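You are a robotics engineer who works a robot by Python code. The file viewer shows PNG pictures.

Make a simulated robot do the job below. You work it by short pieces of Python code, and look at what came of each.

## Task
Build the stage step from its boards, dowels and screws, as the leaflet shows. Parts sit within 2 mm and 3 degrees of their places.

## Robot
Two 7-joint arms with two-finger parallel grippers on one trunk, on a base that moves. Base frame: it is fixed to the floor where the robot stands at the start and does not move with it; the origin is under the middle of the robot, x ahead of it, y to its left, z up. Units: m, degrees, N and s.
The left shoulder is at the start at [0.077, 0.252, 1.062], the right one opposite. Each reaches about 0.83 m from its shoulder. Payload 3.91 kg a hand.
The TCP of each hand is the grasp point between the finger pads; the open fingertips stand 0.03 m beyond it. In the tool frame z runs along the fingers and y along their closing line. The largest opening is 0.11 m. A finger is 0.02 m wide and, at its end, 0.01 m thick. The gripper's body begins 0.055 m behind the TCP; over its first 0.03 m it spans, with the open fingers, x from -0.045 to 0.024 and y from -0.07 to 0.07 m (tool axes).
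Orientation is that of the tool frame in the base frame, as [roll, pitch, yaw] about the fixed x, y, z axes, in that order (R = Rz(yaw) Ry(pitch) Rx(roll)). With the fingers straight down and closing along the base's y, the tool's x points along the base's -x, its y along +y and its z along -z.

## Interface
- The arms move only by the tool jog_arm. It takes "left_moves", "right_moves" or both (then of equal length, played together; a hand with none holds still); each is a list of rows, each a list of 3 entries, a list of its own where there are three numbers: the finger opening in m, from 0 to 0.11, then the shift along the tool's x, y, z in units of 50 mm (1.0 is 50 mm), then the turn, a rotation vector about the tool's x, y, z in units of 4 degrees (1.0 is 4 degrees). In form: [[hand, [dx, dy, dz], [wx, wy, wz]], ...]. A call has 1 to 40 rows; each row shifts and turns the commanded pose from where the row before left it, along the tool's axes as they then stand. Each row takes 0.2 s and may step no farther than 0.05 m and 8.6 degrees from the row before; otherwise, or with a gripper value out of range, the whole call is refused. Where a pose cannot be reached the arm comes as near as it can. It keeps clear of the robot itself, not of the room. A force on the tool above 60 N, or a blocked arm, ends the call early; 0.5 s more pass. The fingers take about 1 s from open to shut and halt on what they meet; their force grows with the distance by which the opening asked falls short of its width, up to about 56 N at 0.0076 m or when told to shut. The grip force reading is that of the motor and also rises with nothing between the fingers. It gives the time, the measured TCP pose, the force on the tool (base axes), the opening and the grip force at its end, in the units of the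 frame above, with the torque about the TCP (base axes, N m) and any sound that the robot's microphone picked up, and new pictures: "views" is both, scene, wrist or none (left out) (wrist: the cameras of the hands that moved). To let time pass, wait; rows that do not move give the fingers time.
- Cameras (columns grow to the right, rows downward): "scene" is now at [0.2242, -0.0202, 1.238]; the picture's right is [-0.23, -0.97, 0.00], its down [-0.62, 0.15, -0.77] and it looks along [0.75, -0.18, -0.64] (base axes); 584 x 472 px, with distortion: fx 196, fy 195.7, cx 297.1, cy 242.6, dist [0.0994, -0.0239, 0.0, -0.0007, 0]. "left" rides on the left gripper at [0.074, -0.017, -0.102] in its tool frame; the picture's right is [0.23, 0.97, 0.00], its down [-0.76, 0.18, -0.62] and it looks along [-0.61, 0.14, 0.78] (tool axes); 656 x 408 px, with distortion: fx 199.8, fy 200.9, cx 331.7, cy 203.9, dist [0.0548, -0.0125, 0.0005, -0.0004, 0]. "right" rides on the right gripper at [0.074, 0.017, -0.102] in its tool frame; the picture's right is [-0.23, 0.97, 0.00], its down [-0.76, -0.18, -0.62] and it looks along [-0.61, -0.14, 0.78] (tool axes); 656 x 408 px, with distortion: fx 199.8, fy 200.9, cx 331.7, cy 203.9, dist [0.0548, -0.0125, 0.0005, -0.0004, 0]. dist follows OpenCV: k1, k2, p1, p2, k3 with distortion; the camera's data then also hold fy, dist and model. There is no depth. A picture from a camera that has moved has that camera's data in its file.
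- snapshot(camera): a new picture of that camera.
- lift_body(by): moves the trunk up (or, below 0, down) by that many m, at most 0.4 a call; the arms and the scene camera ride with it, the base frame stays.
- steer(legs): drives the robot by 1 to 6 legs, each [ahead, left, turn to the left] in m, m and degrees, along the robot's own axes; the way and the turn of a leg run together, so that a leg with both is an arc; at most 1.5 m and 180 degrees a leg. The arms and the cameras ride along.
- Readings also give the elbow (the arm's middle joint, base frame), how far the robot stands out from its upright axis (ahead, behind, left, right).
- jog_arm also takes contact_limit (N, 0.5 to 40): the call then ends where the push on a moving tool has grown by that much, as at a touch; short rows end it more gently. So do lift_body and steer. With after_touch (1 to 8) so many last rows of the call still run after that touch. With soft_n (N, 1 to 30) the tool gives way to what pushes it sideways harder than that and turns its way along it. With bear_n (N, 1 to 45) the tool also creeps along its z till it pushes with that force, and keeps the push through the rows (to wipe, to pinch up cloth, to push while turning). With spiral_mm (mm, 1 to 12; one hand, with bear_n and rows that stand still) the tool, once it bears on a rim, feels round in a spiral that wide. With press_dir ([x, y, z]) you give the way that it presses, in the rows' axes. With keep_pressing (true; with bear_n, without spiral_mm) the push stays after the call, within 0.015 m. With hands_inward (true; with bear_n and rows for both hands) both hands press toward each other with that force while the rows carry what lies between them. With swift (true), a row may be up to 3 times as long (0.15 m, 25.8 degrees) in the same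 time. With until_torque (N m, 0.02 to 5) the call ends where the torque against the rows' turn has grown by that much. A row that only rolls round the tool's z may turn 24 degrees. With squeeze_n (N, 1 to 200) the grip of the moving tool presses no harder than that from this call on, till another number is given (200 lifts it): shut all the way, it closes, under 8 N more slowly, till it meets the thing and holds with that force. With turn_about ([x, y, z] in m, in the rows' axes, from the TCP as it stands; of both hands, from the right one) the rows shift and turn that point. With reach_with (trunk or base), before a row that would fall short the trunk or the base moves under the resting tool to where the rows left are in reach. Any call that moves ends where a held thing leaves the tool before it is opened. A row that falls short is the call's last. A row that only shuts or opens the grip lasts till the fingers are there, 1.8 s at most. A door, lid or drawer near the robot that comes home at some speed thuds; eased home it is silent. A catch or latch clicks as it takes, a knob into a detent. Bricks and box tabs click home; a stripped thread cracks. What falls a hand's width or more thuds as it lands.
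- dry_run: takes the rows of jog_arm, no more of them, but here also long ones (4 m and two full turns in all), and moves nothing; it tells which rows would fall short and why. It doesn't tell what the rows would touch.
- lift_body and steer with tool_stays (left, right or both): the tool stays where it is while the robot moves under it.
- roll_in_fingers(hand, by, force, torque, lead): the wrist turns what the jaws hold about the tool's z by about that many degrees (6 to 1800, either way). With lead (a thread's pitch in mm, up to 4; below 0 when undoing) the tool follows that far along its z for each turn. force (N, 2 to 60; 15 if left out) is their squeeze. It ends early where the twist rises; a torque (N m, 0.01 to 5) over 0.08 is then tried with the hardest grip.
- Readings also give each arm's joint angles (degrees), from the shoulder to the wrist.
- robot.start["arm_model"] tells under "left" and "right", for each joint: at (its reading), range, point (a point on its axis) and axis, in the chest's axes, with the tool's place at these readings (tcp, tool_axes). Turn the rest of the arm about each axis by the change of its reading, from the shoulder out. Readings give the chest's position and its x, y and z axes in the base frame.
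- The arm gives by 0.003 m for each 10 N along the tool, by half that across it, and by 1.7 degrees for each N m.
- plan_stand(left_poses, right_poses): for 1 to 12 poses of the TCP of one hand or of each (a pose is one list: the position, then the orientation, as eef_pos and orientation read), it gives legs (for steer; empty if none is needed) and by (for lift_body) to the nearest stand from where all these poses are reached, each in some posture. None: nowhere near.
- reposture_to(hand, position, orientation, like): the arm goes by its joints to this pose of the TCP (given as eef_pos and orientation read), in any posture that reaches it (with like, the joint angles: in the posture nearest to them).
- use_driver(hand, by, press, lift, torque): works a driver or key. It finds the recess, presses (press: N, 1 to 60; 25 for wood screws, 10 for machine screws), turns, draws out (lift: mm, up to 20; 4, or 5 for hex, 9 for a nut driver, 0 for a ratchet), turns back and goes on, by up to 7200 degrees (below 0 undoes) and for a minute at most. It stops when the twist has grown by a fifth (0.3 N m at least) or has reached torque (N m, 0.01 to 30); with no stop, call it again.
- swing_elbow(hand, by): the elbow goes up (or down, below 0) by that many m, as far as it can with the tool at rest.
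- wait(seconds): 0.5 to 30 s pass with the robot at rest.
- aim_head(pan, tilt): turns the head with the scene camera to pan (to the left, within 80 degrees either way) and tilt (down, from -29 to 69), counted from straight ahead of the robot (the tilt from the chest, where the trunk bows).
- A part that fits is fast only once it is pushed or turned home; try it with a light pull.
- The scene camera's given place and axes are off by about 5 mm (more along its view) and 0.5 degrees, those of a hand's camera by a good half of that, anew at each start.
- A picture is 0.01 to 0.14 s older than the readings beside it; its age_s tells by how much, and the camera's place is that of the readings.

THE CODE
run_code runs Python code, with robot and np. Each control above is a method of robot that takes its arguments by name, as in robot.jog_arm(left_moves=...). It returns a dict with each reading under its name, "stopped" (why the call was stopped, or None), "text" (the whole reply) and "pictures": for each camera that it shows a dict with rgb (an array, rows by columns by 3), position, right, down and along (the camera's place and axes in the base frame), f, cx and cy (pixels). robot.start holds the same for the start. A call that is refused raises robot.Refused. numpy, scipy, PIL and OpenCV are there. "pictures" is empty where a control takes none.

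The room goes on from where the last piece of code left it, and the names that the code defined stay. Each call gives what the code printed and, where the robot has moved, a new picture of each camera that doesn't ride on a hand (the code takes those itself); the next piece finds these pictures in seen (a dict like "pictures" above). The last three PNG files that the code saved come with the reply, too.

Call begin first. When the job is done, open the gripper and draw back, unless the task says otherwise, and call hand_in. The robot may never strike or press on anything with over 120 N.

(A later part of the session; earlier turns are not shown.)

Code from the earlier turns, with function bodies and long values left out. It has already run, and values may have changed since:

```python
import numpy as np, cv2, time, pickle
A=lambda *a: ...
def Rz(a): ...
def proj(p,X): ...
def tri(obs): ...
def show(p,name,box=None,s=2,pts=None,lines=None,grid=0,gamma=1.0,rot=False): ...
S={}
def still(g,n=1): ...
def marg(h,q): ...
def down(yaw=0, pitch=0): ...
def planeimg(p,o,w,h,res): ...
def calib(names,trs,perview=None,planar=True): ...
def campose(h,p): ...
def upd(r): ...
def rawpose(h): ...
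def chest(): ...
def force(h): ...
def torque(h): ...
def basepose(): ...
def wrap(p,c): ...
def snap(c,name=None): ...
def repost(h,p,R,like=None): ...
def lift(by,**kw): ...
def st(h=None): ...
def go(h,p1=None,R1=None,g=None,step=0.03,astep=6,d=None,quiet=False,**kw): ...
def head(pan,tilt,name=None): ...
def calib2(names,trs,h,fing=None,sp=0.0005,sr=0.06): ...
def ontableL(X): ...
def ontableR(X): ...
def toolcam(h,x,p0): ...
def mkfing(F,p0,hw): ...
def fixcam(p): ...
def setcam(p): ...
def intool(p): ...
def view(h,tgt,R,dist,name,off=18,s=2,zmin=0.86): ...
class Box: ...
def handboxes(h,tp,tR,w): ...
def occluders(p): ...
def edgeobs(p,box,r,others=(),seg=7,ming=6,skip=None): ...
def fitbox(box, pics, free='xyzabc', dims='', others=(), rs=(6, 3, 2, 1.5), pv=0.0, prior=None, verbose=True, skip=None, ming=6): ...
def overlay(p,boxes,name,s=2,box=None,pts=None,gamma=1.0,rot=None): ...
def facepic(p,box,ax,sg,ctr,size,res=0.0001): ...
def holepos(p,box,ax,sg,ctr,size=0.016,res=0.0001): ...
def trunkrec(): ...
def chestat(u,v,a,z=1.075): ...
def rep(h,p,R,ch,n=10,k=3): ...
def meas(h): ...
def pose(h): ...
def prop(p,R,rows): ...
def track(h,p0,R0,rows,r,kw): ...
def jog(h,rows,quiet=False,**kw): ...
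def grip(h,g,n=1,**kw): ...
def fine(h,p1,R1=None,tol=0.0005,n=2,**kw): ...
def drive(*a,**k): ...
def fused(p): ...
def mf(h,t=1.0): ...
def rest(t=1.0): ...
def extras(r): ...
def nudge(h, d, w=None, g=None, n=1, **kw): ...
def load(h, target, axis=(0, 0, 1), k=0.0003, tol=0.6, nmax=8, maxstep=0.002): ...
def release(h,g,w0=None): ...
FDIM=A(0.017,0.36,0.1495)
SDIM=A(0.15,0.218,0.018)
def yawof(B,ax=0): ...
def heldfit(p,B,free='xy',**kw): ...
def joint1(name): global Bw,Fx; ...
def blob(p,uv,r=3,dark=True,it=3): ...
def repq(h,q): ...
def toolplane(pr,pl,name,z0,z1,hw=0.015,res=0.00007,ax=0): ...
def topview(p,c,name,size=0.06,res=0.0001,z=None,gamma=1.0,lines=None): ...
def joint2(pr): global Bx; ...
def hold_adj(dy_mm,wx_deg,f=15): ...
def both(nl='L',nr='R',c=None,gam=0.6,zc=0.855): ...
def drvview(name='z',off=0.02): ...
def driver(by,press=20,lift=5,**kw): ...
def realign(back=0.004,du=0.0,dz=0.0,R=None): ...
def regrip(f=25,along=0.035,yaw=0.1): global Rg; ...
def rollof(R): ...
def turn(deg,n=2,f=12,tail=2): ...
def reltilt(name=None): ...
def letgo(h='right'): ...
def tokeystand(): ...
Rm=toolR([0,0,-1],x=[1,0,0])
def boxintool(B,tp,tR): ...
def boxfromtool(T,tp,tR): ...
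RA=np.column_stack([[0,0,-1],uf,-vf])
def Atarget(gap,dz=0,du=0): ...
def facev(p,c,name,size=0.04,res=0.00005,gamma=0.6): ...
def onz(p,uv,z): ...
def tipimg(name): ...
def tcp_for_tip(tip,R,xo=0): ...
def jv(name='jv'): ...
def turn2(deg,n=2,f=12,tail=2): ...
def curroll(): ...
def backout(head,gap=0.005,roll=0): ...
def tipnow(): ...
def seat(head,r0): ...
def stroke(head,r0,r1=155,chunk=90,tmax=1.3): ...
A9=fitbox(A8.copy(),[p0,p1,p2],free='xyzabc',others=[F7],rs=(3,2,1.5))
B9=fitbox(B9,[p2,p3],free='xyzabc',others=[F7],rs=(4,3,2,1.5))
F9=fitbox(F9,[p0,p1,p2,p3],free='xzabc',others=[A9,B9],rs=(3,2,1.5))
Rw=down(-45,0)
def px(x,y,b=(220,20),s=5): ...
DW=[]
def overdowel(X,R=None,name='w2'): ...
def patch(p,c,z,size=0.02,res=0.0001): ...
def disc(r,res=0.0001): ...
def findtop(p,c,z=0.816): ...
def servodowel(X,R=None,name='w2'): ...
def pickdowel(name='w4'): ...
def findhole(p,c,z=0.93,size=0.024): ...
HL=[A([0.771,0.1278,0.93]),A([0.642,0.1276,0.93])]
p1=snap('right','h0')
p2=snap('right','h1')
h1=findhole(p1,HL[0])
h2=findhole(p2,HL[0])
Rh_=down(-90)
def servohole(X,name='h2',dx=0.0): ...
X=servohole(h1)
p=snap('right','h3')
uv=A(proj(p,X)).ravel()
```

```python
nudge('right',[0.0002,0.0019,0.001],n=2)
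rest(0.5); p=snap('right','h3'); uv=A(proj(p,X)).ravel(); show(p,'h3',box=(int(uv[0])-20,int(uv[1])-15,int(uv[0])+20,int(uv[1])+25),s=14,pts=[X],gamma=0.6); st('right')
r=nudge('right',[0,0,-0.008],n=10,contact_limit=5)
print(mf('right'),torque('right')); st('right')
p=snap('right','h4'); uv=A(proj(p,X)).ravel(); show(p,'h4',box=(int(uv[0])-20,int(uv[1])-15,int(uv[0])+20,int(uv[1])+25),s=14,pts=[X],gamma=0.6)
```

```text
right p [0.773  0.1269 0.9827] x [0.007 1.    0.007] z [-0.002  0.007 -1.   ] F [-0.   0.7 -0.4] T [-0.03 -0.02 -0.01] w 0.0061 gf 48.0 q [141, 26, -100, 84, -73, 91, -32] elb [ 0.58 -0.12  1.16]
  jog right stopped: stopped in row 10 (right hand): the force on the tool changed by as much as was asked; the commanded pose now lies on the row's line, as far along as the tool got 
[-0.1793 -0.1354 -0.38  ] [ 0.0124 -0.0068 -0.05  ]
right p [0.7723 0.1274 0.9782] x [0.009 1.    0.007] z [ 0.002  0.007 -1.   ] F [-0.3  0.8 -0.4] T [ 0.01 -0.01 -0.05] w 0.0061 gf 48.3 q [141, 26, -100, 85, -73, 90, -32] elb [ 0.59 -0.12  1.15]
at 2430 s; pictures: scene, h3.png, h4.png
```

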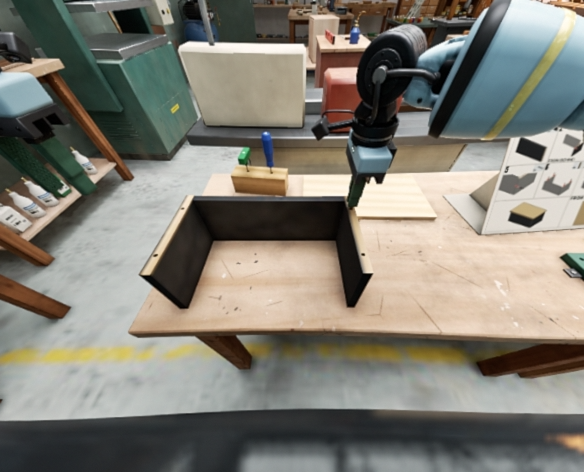

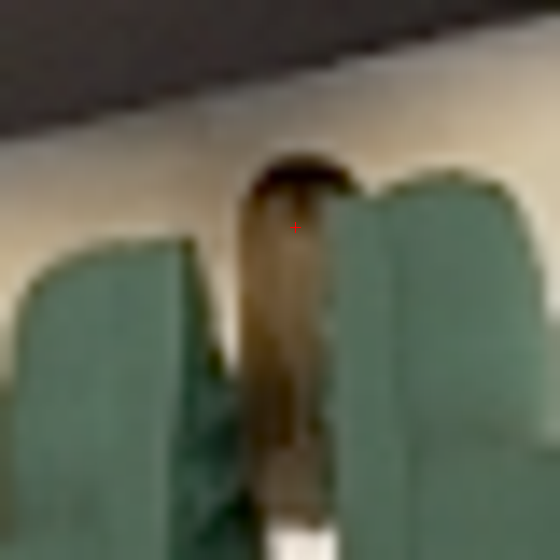

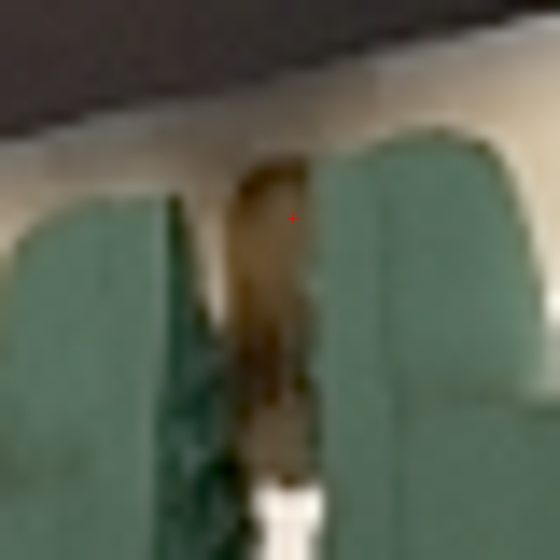

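```python
def press(f,n=8,g=0.0,h='right',**kw):
    r=jog(h,still(g,n),bear_n=f,quiet=True,**kw); tp,tR=pose(h)
    print('press',f,'z %.1f'%(tp[2]*1000),(tp[:2]*1000).round(1),'F',force(h).round(1),'T',torque(h).round(2),'w',S[h+'_gripper_width'],r['stopped'] or '',{k:v for k,v in extras(r).items()} if 0 else '')
    return r
for f in (8,14,20): r=press(f)
print(r['text'][-300:])
p=snap('right','h4'); uv=A(proj(p,X)).ravel(); show(p,'h4',box=(int(uv[0])-20,int(uv[1])-15,int(uv[0])+20,int(uv[1])+25),s=14,pts=[X],gamma=0.6)
```

```text
press 8 z 975.3 [771.7 128.4] F [2.6 0.4 9.6] T [-0.09 -0.09 -0.04] w 0.0061  
press 14 z 974.1 [771.6 128.5] F [ 0.4 -0.8 13.8] T [-0.1  -0.02  0.03] w 0.0061  
press 20 z 968.5 [772.1 127.7] F [-0.  -3.1 15.7] T [-0.09  0.04  0.02] w 0.0061  
0.0, -140.0]
trunk travel left (down, up): [-0.326, 0.188]
robot x, y, heading: [0.2665, 0.1831, -15.3]
stands out: [0.62, 0.312, 0.584, 0.446]
chest position: [0.324, 0.1672, 1.0742]
chest axes: [[0.8156, -0.2276, -0.532], [0.2688, 0.9632, 0.0], [0.5124, -0.143, 0.8467]]
head pan, tilt: [0.0, 50.0]
at 2435 s; pictures: scene, h4.png
```

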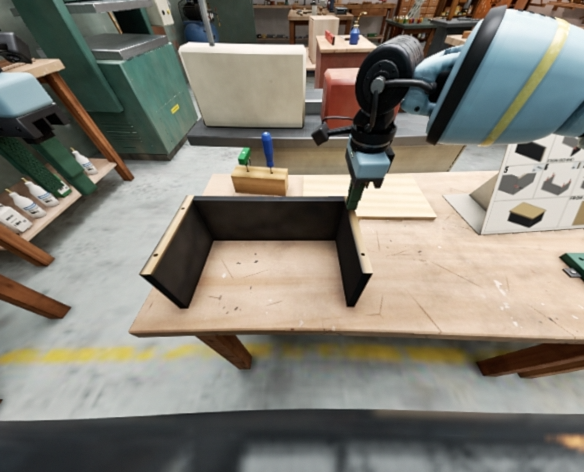

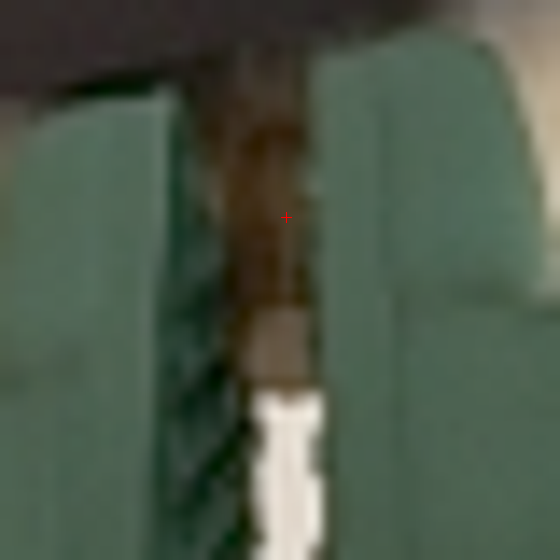

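```python
nudge('right',[0,-0.0006,0])
for f in (20,20,25): 
    r=press(f,n=5)
    if pose('right')[0][2]<0.9612: break
print(r['text'][:200] if 0 else [ (k,v) for k,v in r.items() if 'sound' in k or 'heard' in k])
p=snap('right','h4'); uv=A(proj(p,X)).ravel(); show(p,'h4',box=(int(uv[0])-20,int(uv[1])-15,int(uv[0])+20,int(uv[1])+25),s=14,pts=[X],gamma=0.6)
```

```text
press 20 z 968.3 [772.  127.5] F [ 0.2  0.1 18.5] T [-0.05 -0.01 -0.02] w 0.0061  
press 20 z 967.3 [771.6 126.9] F [ 0.  -2.6 19.7] T [-0.08  0.03  0.01] w 0.0061  
press 25 z 965.0 [771.2 126.9] F [ 0.1 -2.7 24.5] T [-0.05  0.05 -0.02] w 0.0061  
[]
at 2440 s; pictures: scene, h4.png
```

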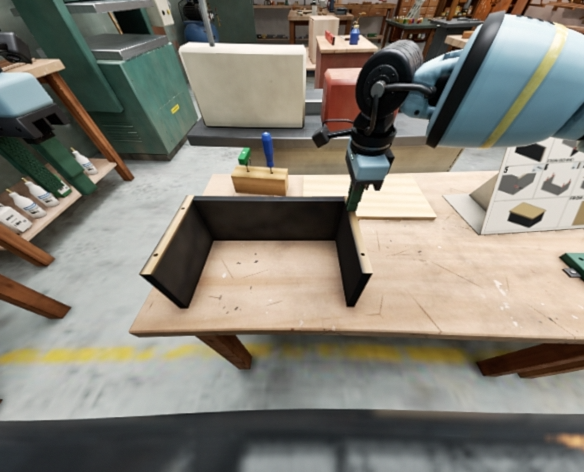

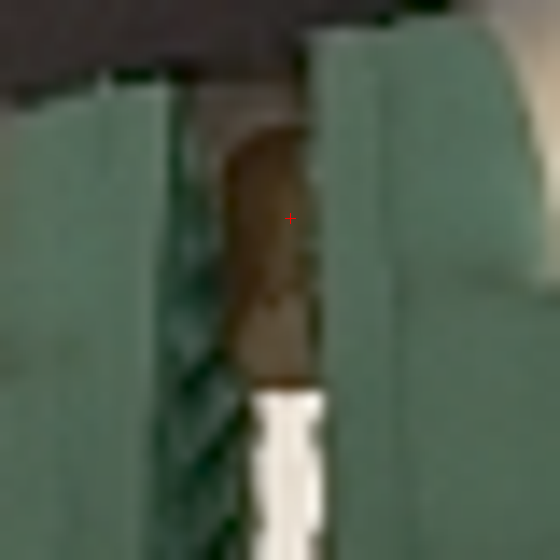

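```python
def unload(h='right'):
    for i in range(6):
        f=mf(h,0.5)
        if f[2]<3: break
        nudge(h,[0,0,min(0.005,f[2]*0.0003)],n=2)
unload(); release('right',0.02)
xy=pose('right')[0][:2].copy()
go('right',d=[0,0,0.025],step=0.006); 
rest(0.5); p=snap('right','h5'); uv=A(proj(p,X)).ravel(); show(p,'h5',box=(int(uv[0])-20,int(uv[1])-15,int(uv[0])+20,int(uv[1])+25),s=14,pts=[X,X+[0,0,0.012]],gamma=0.6)
grip('right',0.0,squeeze_n=20); st('right')
r=nudge('right',[0,0,-0.028],n=20,contact_limit=4); st('right')
```

```text
release right 0.0202 
right at [0.7714 0.1265 0.9909] err [-0.  -0.2 -0.3] 0.0deg F [1.1 0.2 0.5] w 0.0202 q [141, 26, -98, 84, -73, 92, -32] 
grip right 0.0 9.3 F [-0.3 -0.2 -0.3] T [ 0.01  0.02 -0.01] 
right p [0.7714 0.1264 0.9908] x [0.005 1.    0.007] z [ 0.002  0.007 -1.   ] F [-0.3 -0.2 -0.3] T [ 0.01  0.02 -0.01] w 0.0 gf 9.3 q [141, 26, -98, 84, -73, 92, -32] elb [ 0.58 -0.12  1.16]
  jog right stopped: stopped in row 10 (right hand): the force on the tool changed by as much as was asked; the commanded pose now lies on the row's line, as far along as the tool got 
right p [0.7707 0.1268 0.9795] x [0.003 1.    0.007] z [ 0.002  0.007 -1.   ] F [ 0.8 -0.1  0.4] T [ 0.05  0.   -0.05] w 0.0 gf 8.8 q [140, 27, -98, 85, -74, 91, -31] elb [ 0.58 -0.12  1.15]
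at 2452 s; pictures: scene, h5.png
```

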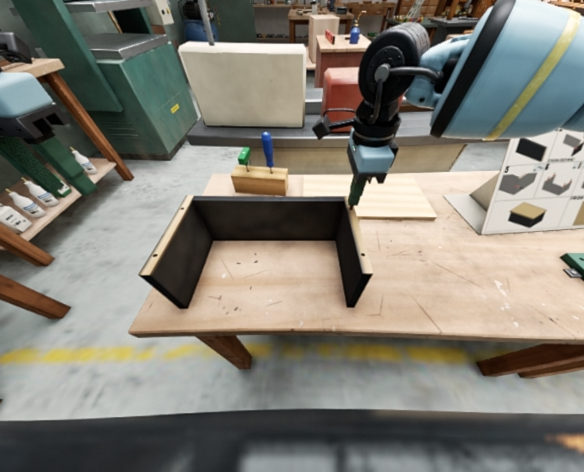

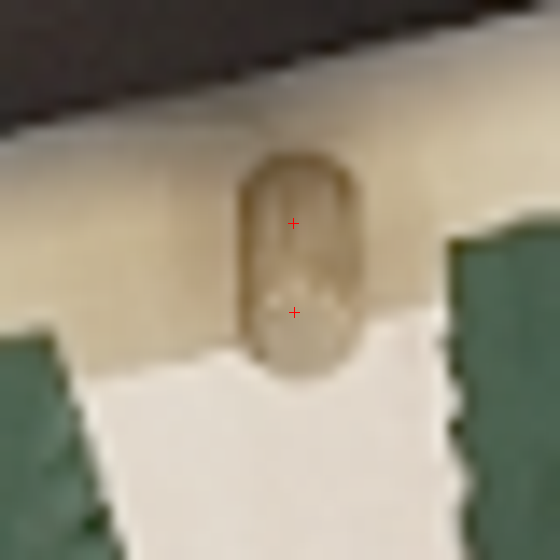

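```python
grip('right',0.0,squeeze_n=200)
for f in (5,15,22,28,34,40): r=press(f,n=8)
```

```text
grip right 0.0 8.3 F [ 0.3 -1.   1.2] T [ 0.    0.   -0.02] 
press 5 z 980.5 [771.2 126.7] F [ 1.2 -1.1  5.7] T [-0.04 -0.03  0.01] w 0.0  
press 15 z 980.2 [770.1 127.6] F [ 0.6  1.4 13.5] T [-0.02 -0.04  0.  ] w 0.0  
press 22 z 978.7 [770.3 129. ] F [ 0.4  2.2 22. ] T [-0.01 -0.04 -0.02] w 0.0  
press 28 z 977.4 [770.2 129.1] F [-1.   0.4 27.5] T [-0.04  0.01  0.  ] w 0.0  
press 34 z 975.1 [770.9 129. ] F [ 0.5 -2.  33.5] T [-0.12 -0.04 -0.01] w 0.0  
press 40 z 973.4 [770.5 128.6] F [ 2.2 -1.  38.9] T [-0.12 -0.1   0.03] w 0.0
at 2463 s; pictures: scene
```

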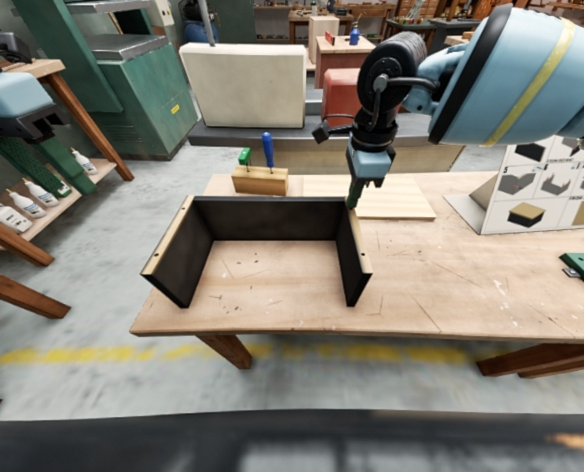

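```python
for f in (45,45): r=press(f,n=10)
unload(); st('right')
go('right',d=[0,0,0.015],step=0.005); grip('right',0.02)
rest(0.5); p=snap('right','h5'); uv=A(proj(p,X)).ravel(); show(p,'h5',box=(int(uv[0])-20,int(uv[1])-15,int(uv[0])+20,int(uv[1])+25),s=14,pts=[X,X+[0,0,0.012]],gamma=0.6)
```

```text
press 45 z 971.5 [770.4 129.4] F [ 1.9 -0.9 44.5] T [-0.11 -0.09  0.07] w 0.0  
press 45 z 971.6 [770.5 129.1] F [ 1.9  0.2 44.4] T [-0.14 -0.07  0.05] w 0.0  
right p [0.7716 0.1268 0.973 ] x [0.005 1.    0.005] z [ 0.002  0.005 -1.   ] F [0.6 0.2 2. ] T [-0.01 -0.05  0.02] w 0.0 gf 8.3 q [139, 27, -98, 85, -75, 91, -31] elb [ 0.59 -0.12  1.15]
right at [0.7714 0.1271 0.9874] err [-0.2  0.3 -0.6] 0.1deg F [ 0.4 -0.3  0. ] w 0.0 q [140, 26, -97, 84, -74, 92, -32] 
grip right 0.0203 0.1 F [-0.8 -0.   0.3] T [-0.02  0.05  0.05]
at 2476 s; pictures: scene, h5.png
```

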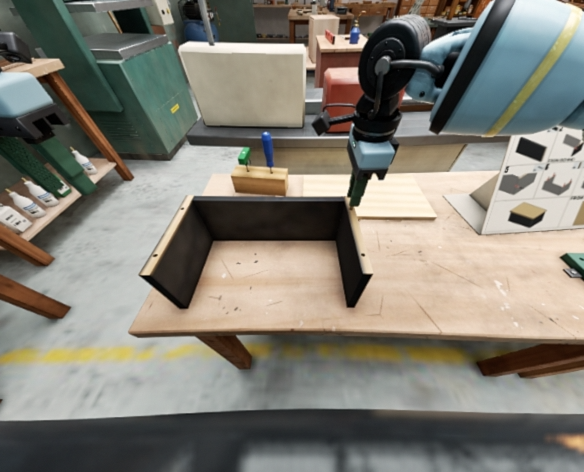

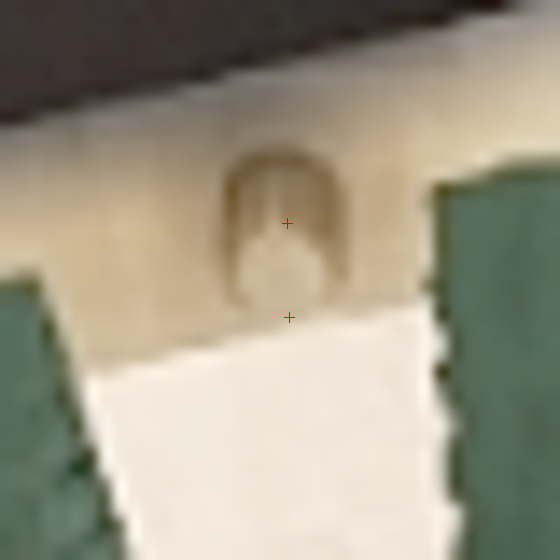

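```python
grip('right',0.0)
r=nudge('right',[0,0,-0.02],n=14,contact_limit=4)
press(5,n=6); press(30,n=6); press(45,n=10)
for i in range(4):
    nudge('right',[0,0,-0.001]); f=mf('right',0.6); print(pose('right')[0].round(4),f.round(1))
    if f[2]>53: break
unload(); press(5,n=6)
go('right',d=[0,0,0.008],step=0.004); go('right',d=[-0.03,0,0],step=0.01)
r=nudge('right',[0,0,-0.025],n=16,contact_limit=4); press(5,n=6)
go('right',d=[0,0,0.035],step=0.006)
```

```text
grip right 0.0003 43.0 F [-0.3 -0.3 -0.8] T [ 0.   -0.01 -0.03] 
  jog right stopped: stopped in row 13 (right hand): the force on the tool changed by as much as was asked; the commanded pose now lies on the row's line, as far along as the tool got 
press 5 z 972.6 [771.2 127.1] F [-0.3 -1.6  5.4] T [-0.03 -0.01  0.01] w 0.0003  
press 30 z 972.6 [770.9 126.5] F [ 0.6 -3.4 30. ] T [-0.11 -0.01  0.  ] w 0.0003  
press 45 z 971.5 [771.1 126.3] F [-0.2 -4.6 44.8] T [-0.18 -0.04  0.02] w 0.0003  
[0.7711 0.1263 0.9709] [ 0.1 -6.4 46.2]
[0.7711 0.1264 0.9704] [ 0.  -7.3 47.7]
[0.7711 0.1264 0.9702] [ 0.1 -7.5 49.9]
[0.7711 0.1265 0.97  ] [-0.2 -7.4 51.9]
press 5 z 972.0 [773.6 128.7] F [-1.2 -1.4  3.8] T [-0.06  0.03  0.01] w 0.0003  
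right at [0.7734 0.1279 0.9759] err [-0.2 -0.8 -4.2] 0.1deg F [ 0.6  1.  -0.4] w 0.0003 q [139, 26, -97, 84, -75, 92, -31] 
right at [0.7428 0.1271 0.9768] err [-0.6 -0.8  1. ] 0.1deg F [-0.3  0.  -0.7] w 0.0003 q [139, 30, -96, 93, -75, 92, -26] 
  jog right stopped: stopped in row 13 (right hand): the force on the tool changed by as much as was asked; the commanded pose now lies on the row's line, as far along as the tool got 
press 5 z 961.7 [743.5 128. ] F [-0.7 -0.8  3.9] T [0.01 0.01 0.  ] w 0.0003  
right at [0.7436 0.1283 0.9951] err [ 0.2  0.2 -1.6] 0.1deg F [0.6 0.2 0.9] w 0.0003 q [140, 29, -94, 92, -74, 94, -26]
at 2506 s; pictures: scene
```

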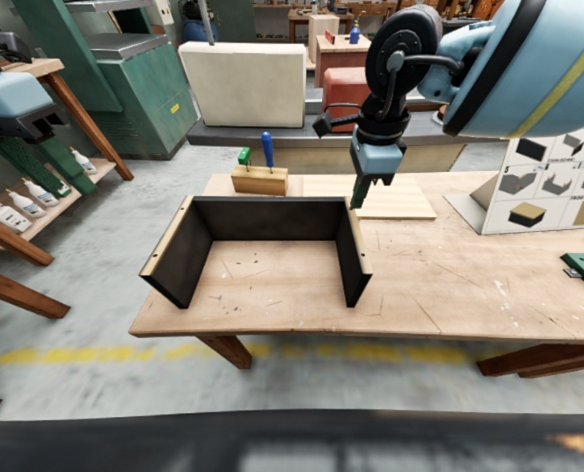

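```python
go('right',A([0.68,0.08,1.03]),Rw,g=0.024,step=0.03)
drive(0.20,-0.20,0); print(basepose())
p,b0=overdowel(DW[1]+[0.0005,0.002,0]); servodowel(DW[1]+[0.0005,0.002,0])
```

```text
right at [0.6802 0.0795 1.0296] err [ 0.2 -0.5 -0.4] 0.1deg F [-0.3 -0.4  0.3] w 0.024 q [141, 40, -87, 107, -71, 100, -66] 
drive None [ 0.1982 -0.1856 -0.4   ] {}
[ 0.1982 -0.1856 -0.4   ]
right at [ 0.6698 -0.445   0.8756] err [ 0.8  0.9 -0.4] 0.1deg F [0.2 0.5 1. ] w 0.024 q [128, 54, -97, 114, -88, 87, -76] 
right at [ 0.6693 -0.4458  0.8514] err [ 0.3  0.1 -0.6] 0.1deg F [-0.5 -0.5  0.3] w 0.024 q [125, 55, -98, 115, -91, 84, -75] 
right fine [ 0.6691 -0.4458  0.8517] err [ 0.1  0.1 -0.3] 0.10deg F [ 0.7  0.8 -1.2] q [125, 55, -98, 115, -91, 84, -75]
box 300 141
dowel off [ 1.5 -0.3 -0. ]
dowel off [-0.8  0.3  0. ]
dowel off [ 0.4  0.6 -0. ]
at 2519 s; pictures: scene, w2.png
```

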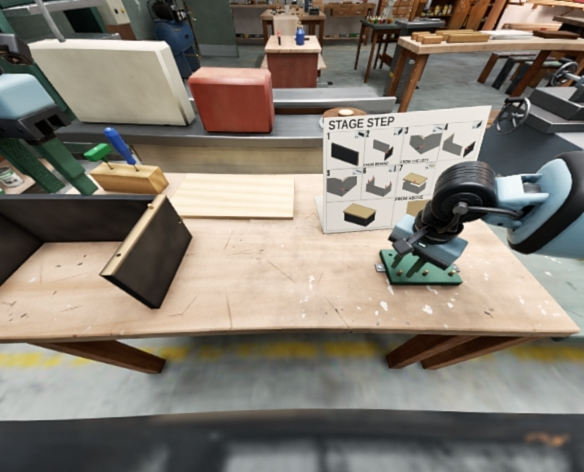

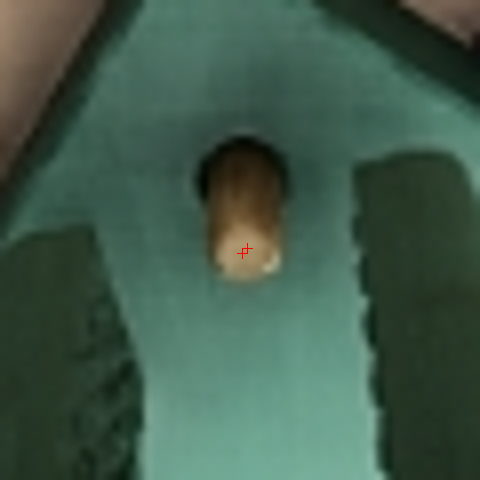

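```python
pickdowel('w5')
go('right',A([0.66,-0.36,1.03]),Rw,step=0.03)
drive(0.15,0.24,0); print(basepose())
def servohole(X,name='h2',dx=0.0,zb=0.9315):
    go('right',A([X[0],X[1],1.015]),Rh_,step=0.02,astep=8); fine('right',A([X[0],X[1],0.997]),Rh_)
    for k in range(4):
        rest(0.5); p=snap('right',name); X=findhole(p,X,z=zb); tp,tR=p['tp'],p['tR']
        ax=tp+tR[:,2]*(tp[2]-zb)+dx*tR[:,0]; e=X-ax; print('hole',X.round(4),'off',(tR.T@e*1000).round(1))
        if np.hypot(e[0],e[1])<0.0005: break
        nudge('right',[0.8*e[0],0.8*e[1],0])
    uv=A(proj(p,X)).ravel(); show(p,name,box=(int(uv[0])-30,int(uv[1])-25,int(uv[0])+30,int(uv[1])+45),s=9,pts=[X,ax])
    return X
def closeview(X,name):
    rest(0.5); p=snap('right',name); uv=A(proj(p,X)).ravel(); show(p,name,box=(int(uv[0])-20,int(uv[1])-15,int(uv[0])+20,int(uv[1])+25),s=14,pts=[X],gamma=0.6)
X=servohole(A([0.643,0.127,0.93]),dx=-0.0008)
nudge('right',[0,0,0.9835-pose('right')[0][2]],n=8,contact_limit=4); closeview(X,'h3'); st('right')
```

```text
grip right 0.0061 47.5 F [-0.  -0.9 -0.2] T [-0.02 -0.01  0.  ] 
[ 0.2429  0.0601 -0.12  ]
right p [ 0.6678 -0.4458  0.836 ] x [-0.708  0.706  0.   ] z [-0.001 -0.001 -1.   ] F [0.  0.3 0.1] T [-0.02  0.03  0.02] w 0.0061 gf 47.2 q [123, 55, -98, 115, -92, 83, -75] elb [ 0.49 -0.7   1.06]
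right at [ 0.6679 -0.4458  0.8672] err [0.1 0.  1.2] 0.1deg F [ 0.7 -0.1 -0.2] w 0.0061 q [126, 55, -96, 115, -89, 87, -75] 
right at [ 0.6674 -0.4455  0.8966] err [-0.5  0.3 -0.6] 0.2deg F [0.  0.  0.8] w 0.0061 q [128, 55, -94, 115, -86, 90, -75] 
right at [ 0.6619 -0.3613  1.0279] err [ 1.9 -1.3 -2.1] 0.4deg F [0.  0.6 0.3] w 0.0061 q [141, 40, -87, 108, -71, 100, -65] 
drive None [ 0.1553  0.2433 -0.3   ] {}
[ 0.1553  0.2433 -0.3   ]
right at [0.6439 0.1265 1.016 ] err [ 0.9 -0.5  1. ] 0.2deg F [0.6 0.3 0.4] w 0.0061 q [142, 30, -92, 100, -71, 95, -20] 
right fine [0.643  0.127  0.9965] err [ 0.  -0.  -0.5] 0.22deg F [-0.7 -0.   1.2] q [140, 30, -93, 101, -73, 93, -19]
hole [0.6414 0.1262 0.9315] off [ 0.9 -0.9 -0. ]
hole [0.6412 0.1261 0.9315] off [-1. -1. -0.]
hole [0.6418 0.1254 0.9315] off [ 0.3 -1.  -0. ]
hole [0.6411 0.1253 0.9315] off [ 0.4  0.2 -0. ]
right p [0.6412 0.1272 0.9835] x [0.003 1.    0.002] z [ 0.     0.002 -1.   ] F [-0.3  0.4 -1.3] T [-0.02  0.01 -0.01] w 0.0061 gf 47.3 q [139, 30, -93, 103, -74, 92, -18] elb [ 0.52 -0.16  1.15]
at 2541 s; pictures: scene, w5.png, h2.png, h3.png
```

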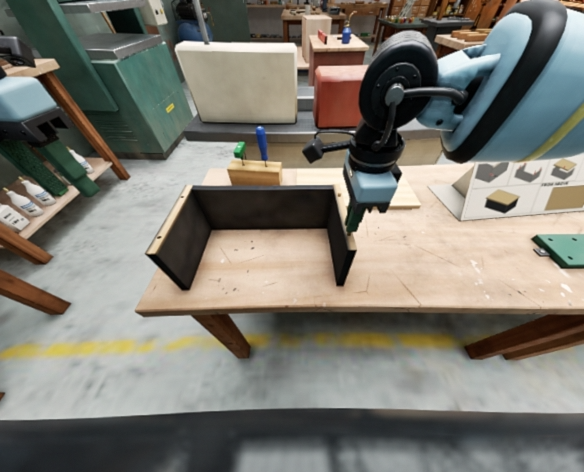

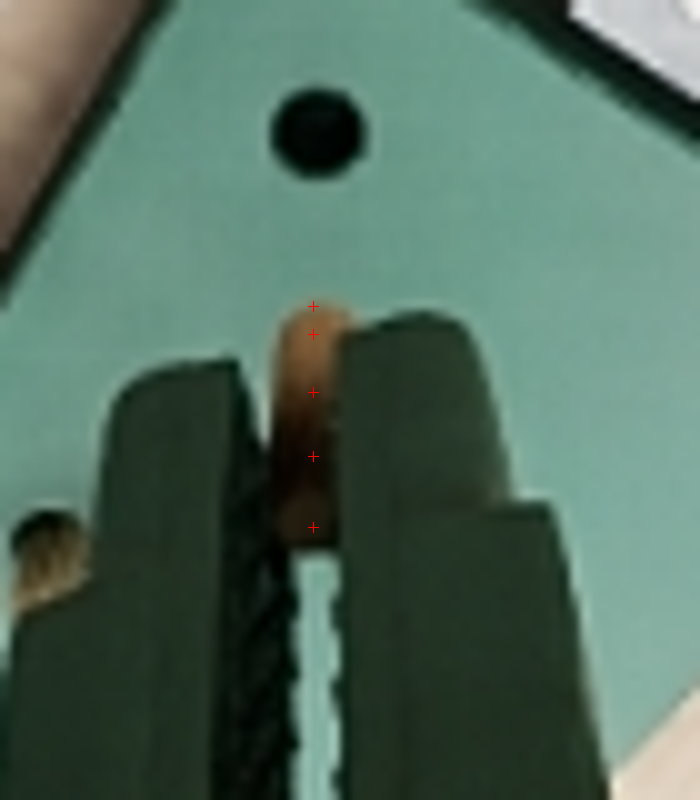

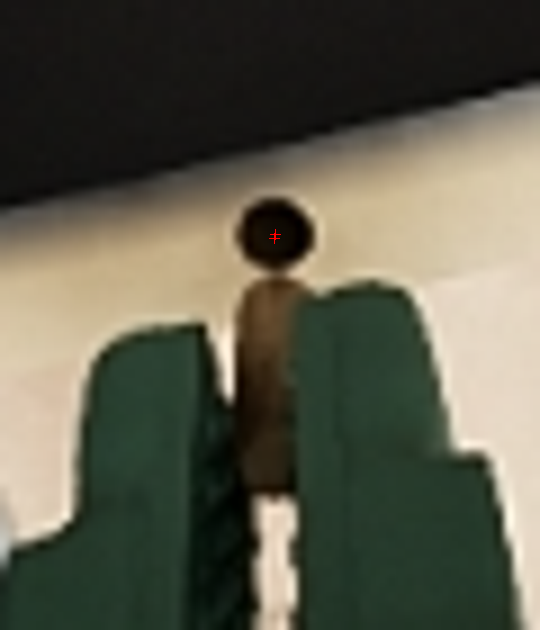

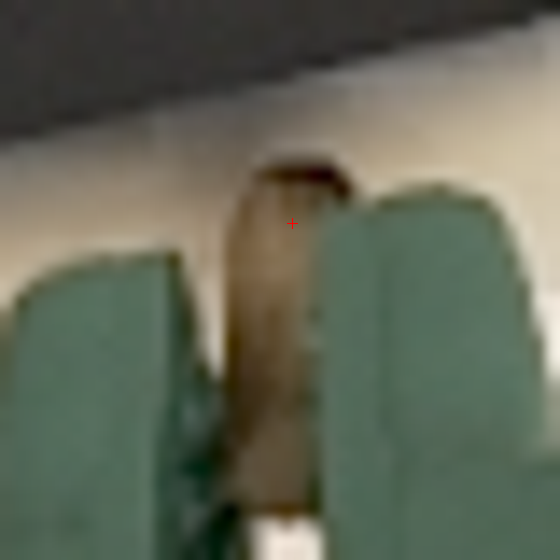

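```python
nudge('right',[0.0004,-0.0009,0])
r=nudge('right',[0,0,-0.010],n=12,contact_limit=5); st('right'); closeview(X,'h4')
if pose('right')[0][2]<0.9795:
    for f in (10,18,22): press(f,n=6)
```

```text
jog right stopped: stopped in row 11 (right hand): the force on the tool changed by as much as was asked; the commanded pose now lies on the row's line, as far along as the tool got 
right p [0.6423 0.1267 0.977 ] x [0.003 1.    0.002] z [ 0.     0.002 -1.   ] F [-0.2  1.7 -0.9] T [ 0.05 -0.01  0.01] w 0.0061 gf 47.6 q [138, 31, -94, 103, -75, 92, -18] elb [ 0.52 -0.16  1.15]
press 10 z 973.0 [642.4 124.7] F [ 0.1 -1.8  8.6] T [-0.07 -0.    0.02] w 0.0061  
press 18 z 965.5 [641.6 125.6] F [ 1.  -1.6 13.8] T [-0.13  0.08  0.01] w 0.0061  
press 22 z 961.9 [640.8 125.8] F [-2.  -1.5 23. ] T [-0.14  0.16 -0.01] w 0.0061
at 2549 s; pictures: scene, h4.png
```

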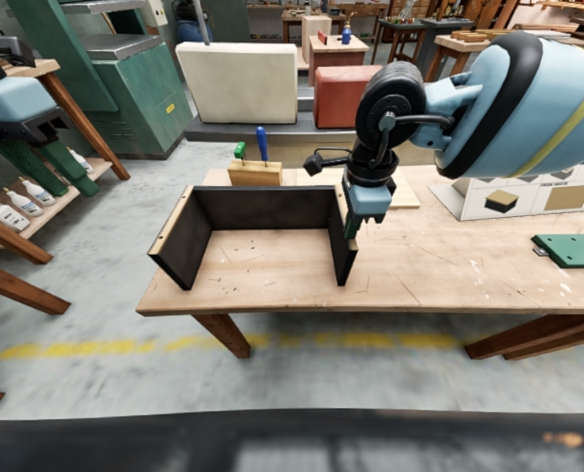

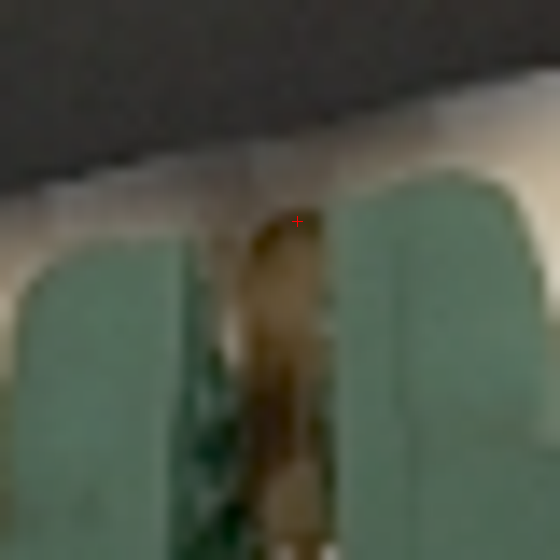

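```python
def seatdowel(X,name='h5'):
    unload(); release('right',0.02)
    go('right',d=[0,0,0.991-pose('right')[0][2]],step=0.006)
    rest(0.5); p=snap('right',name); uv=A(proj(p,X)).ravel(); show(p,name+'a',box=(int(uv[0])-20,int(uv[1])-15,int(uv[0])+20,int(uv[1])+25),s=14,pts=[X,X+[0,0,0.01]],gamma=0.6)
    grip('right',0.0,squeeze_n=200)
    nudge('right',[0,0,-0.024],n=16,contact_limit=4)
    press(5,n=6)
    for f in (25,35,45,45): press(f,n=8)
    for i in range(3):
        nudge('right',[0,0,-0.001]); f=mf('right',0.6); print(pose('right')[0].round(4),f.round(1))
        if f[2]>50: break
    unload(); press(5,n=6)
    go('right',d=[0,0,0.02],step=0.005); grip('right',0.024)
    rest(0.5); p=snap('right',name); uv=A(proj(p,X)).ravel(); show(p,name,box=(int(uv[0])-20,int(uv[1])-15,int(uv[0])+20,int(uv[1])+25),s=14,pts=[X,X+[0,0,0.01]],gamma=0.6)
seatdowel(X)
```

```text
release right 0.0202 
right at [0.6422 0.1268 0.9905] err [ 1.1 -0.1 -0.5] 0.0deg F [0.2 0.6 0.7] w 0.0202 q [139, 30, -92, 102, -74, 94, -19] 
grip right 0.0 41.7 F [0.3 0.7 0.5] T [-0.03 -0.05 -0.01] 
  jog right stopped: stopped in row 7 (right hand): the force on the tool changed by as much as was asked; the commanded pose now lies on the row's line, as far along as the tool got 
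press 5 z 984.7 [642.4 125.6] F [0.6 0.3 5.3] T [-0.05 -0.01 -0.03] w 0.0  
press 25 z 979.7 [641.7 125. ] F [-0.9 -0.1 23.8] T [-0.1  -0.04 -0.03] w 0.0  
press 35 z 975.2 [642.  125.1] F [-0.  -0.6 35.6] T [-0.12 -0.   -0.01] w 0.0  
press 45 z 971.4 [641.7 126.5] F [ 0.7 -2.2 45.4] T [-0.26 -0.05  0.  ] w 0.0  
  jog right stopped: stopped in row 4 (right hand): the force on the tool passed its limit at 113 N (the readings are from after the stop); the commanded pose is now the measured one {'stops so far': '1, the hardest at 113 N'}
press 45 z 971.6 [643.2 127.2] F [ 1.8 -0.7  3.5] T [-0.01 -0.06  0.01] w 0.0 stopped in row 4 (right hand): the force on the tool passed its limit at 113 N (the readings are from after the stop); the commanded pose is now the measured one 
[0.643  0.1269 0.971 ] [ 0.8 -0.3  6.7]
[0.643  0.1267 0.9705] [ 0.5 -1.3 11.4]
[0.6426 0.1271 0.9703] [-1.4  1.4 11.3]
press 5 z 971.8 [641.3 126.8] F [-1.3  0.4  4. ] T [-0.02  0.04  0.  ] w 0.0  
right at [0.641  0.127  0.9901] err [-0.3  0.2 -1.7] 0.1deg F [-0.3  0.2  0. ] w 0.0 q [138, 31, -91, 103, -76, 94, -18] {'stops so far': '1, the hardest at 113 N'}
grip right 0.0239 0.0 F [-0.2 -0.3 -0.2] T [-0.01 -0.   -0.03] {'stops so far': '1, the hardest at 113 N'}
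wait {'stops so far': '1, the hardest at 113 N'}
at 2576 s; hardest force stop 113 N; pictures: scene, h5a.png, h5.png
```

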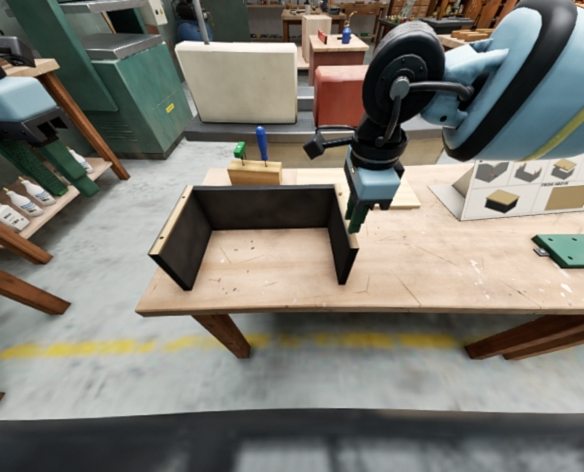

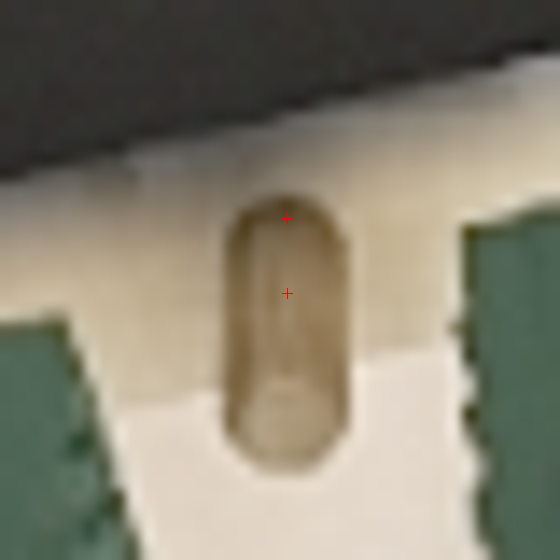

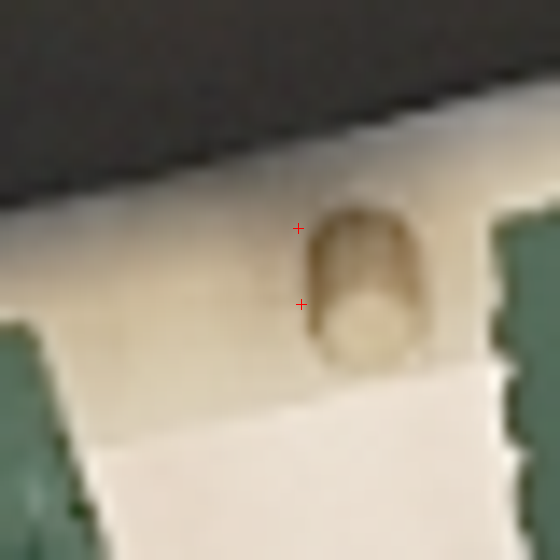

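```python
print({k:v for k,v in S.items() if 'sound' in k or 'hear' in k or 'stops' in k})
go('right',A([0.70,0.16,1.03]),Rh_,step=0.02); rest(0.5); p1=snap('right','v4')
go('right',A([0.71,0.30,1.05]),Rm,step=0.03,astep=8); rest(0.5); p2=snap('right','v5')
B10=B9.copy(); B10.c=B10.c+[0.003,-0.003,-0.001]; A10=A9.copy(); A10.c=A10.c+[0.0,-0.003,0]
B10=fitbox(B10,[p1,p2],free='xyzabc',others=[F9],rs=(6,4,3,2,1.5))
A10=fitbox(A10,[p2],free='xyc',others=[F9],rs=(6,4,3,2,1.5))
overlay(p1,[B10],'v4'); overlay(p2,[B10,A10],'v5')
```

```text
{'stops so far': '1, the hardest at 113 N'}
right at [0.7002 0.1598 1.0292] err [ 0.2 -0.2 -0.8] 0.2deg F [0.2 0.3 0. ] w 0.0239 q [139, 20, -89, 82, -74, 99, -27] {'stops so far': '1, the hardest at 113 N'}
wait {'stops so far': '1, the hardest at 113 N'}
right at [0.7095 0.3026 1.0484] err [-0.5  2.6 -1.6] 0.5deg F [ 0.5 -0.1  0.3] w 0.0239 q [144, -7, -96, 53, -67, 97, 59] {'stops so far': '1, the hardest at 113 N'}
wait {'stops so far': '1, the hardest at 113 N'}
Box(c=[705.8 115.5 839.9] x=[-0.0145  0.0305 -0.9994] y=[ 0.9998  0.0106 -0.0142] z=[ 0.0101 -0.9995 -0.0307] dim=[150. 218.  18.]) n [41, 61] med px 0.18 sd [1.02 0.62 1.23 2.62 8.21 4.86] 
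Box(c=[707.6 501.6 854.5] x=[ 0.0022  0.001  -1.    ] y=[0.9999 0.0153 0.0022] z=[ 0.0153 -0.9999 -0.001 ] dim=[150. 218.  18.]) n [75] med px 0.08 sd [0.34 0.11 1.77]
at 2581 s; pictures: scene, v4.png, v5.png
```

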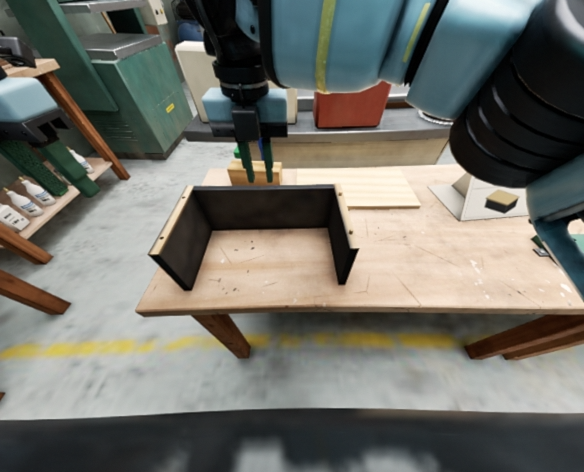

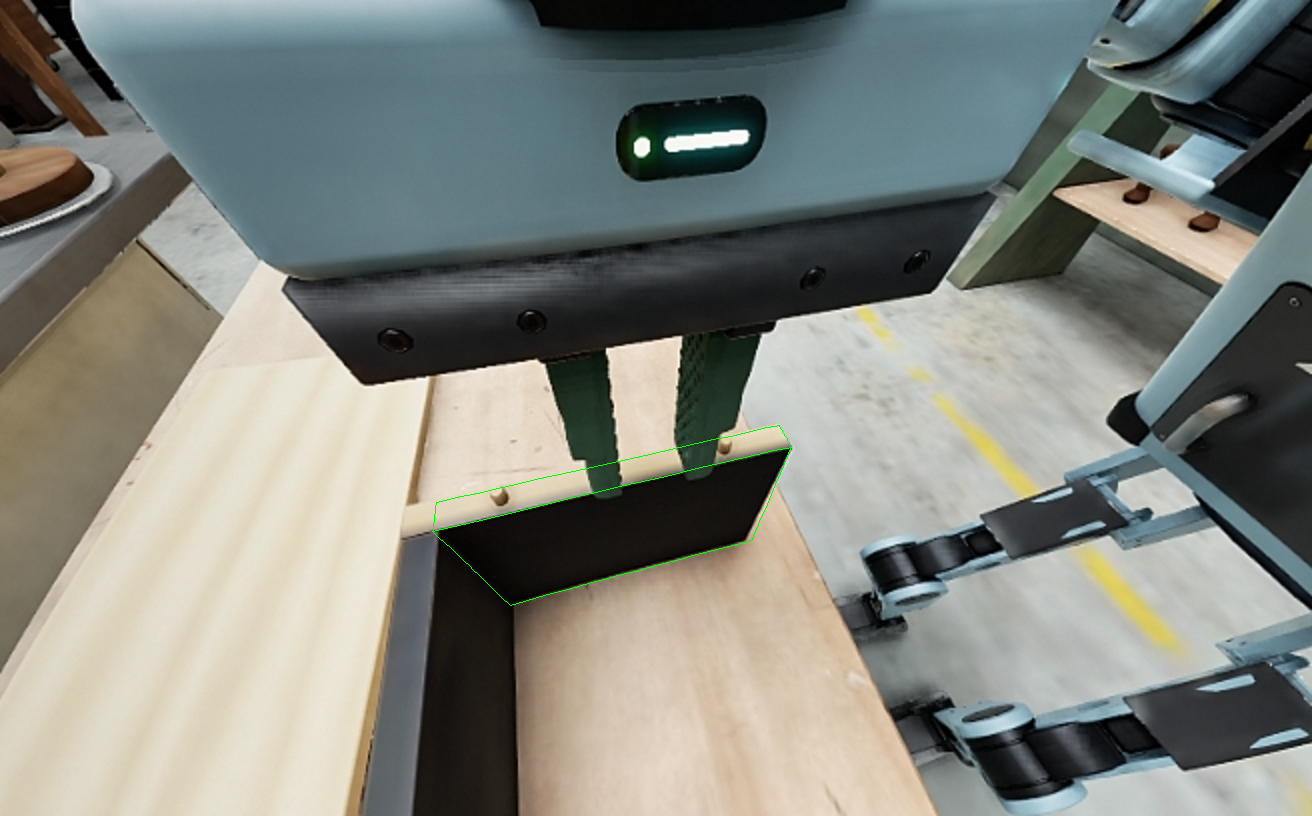

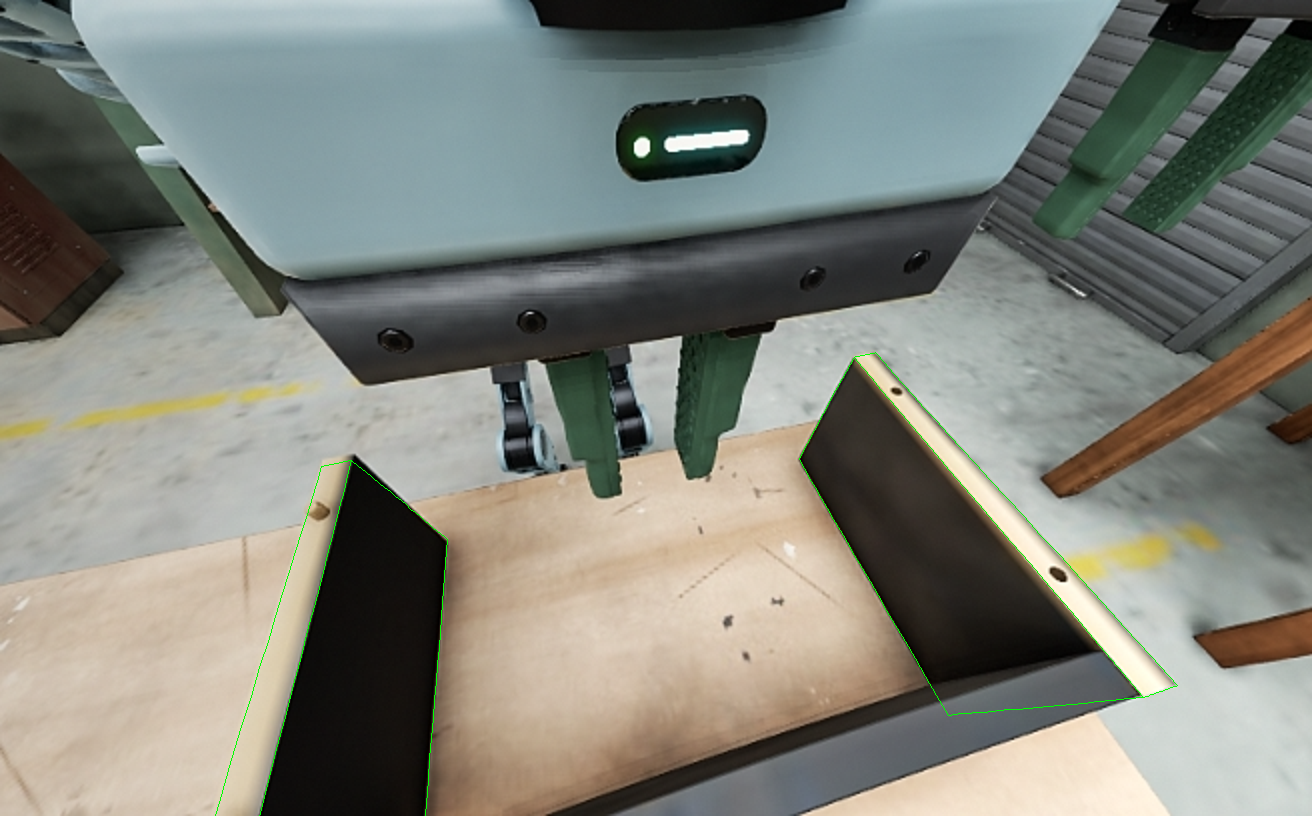

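```python
B10=Box(A([0.7135,0.1235,0.855]),Rz(0.85)@RA,A(SDIM)); A10=Box(A([0.7076,0.5016,0.855]),Rz(0.85)@RA,A(SDIM))
F10=Box((B10.c+A10.c)/2+Rz(0.85)@A([0.1,0,0]),Rz(180.85),A(FDIM))
B10=fitbox(B10,[p1,p2],free='xyc',others=[F10],rs=(2,1.5))
A10=fitbox(A10,[p2],free='xyc',others=[F10],rs=(2,1.5))
F10=fitbox(F10,[p1,p2],free='xc',others=[A10,B10],rs=(2,1.5))
print((A10.c-B10.c)@A10.R)
overlay(p1,[B10,F10],'v4'); overlay(p2,[B10,A10,F10],'v5')
_extras=extras
def extras(r):
    d=_extras(r); d.pop('stops so far',None); return d
```

```text
Box(c=[712.9 123.5 855. ] x=[ 0.  0. -1.] y=[0.9999 0.0166 0.    ] z=[ 0.0166 -0.9999  0.    ] dim=[150. 218.  18.]) n [24, 68] med px 0.40 sd [0.48 0.1  2.39] 
Box(c=[708.1 501.1 855. ] x=[ 0.  0. -1.] y=[0.9999 0.0168 0.    ] z=[ 0.0168 -0.9999  0.    ] dim=[150. 218.  18.]) n [82] med px 0.09 sd [0.41 0.11 1.62] 
Box(c=[810.9 314.  855. ] x=[-0.9998 -0.0212  0.    ] y=[ 0.0212 -0.9998  0.    ] z=[0. 0. 1.] dim=[ 17.  360.  149.5]) n [42, 78] med px 0.33 sd [0.05 0.48] 
[ 0.      0.0015 -0.3776]
at 2581 s; pictures: v4.png, v5.png
```

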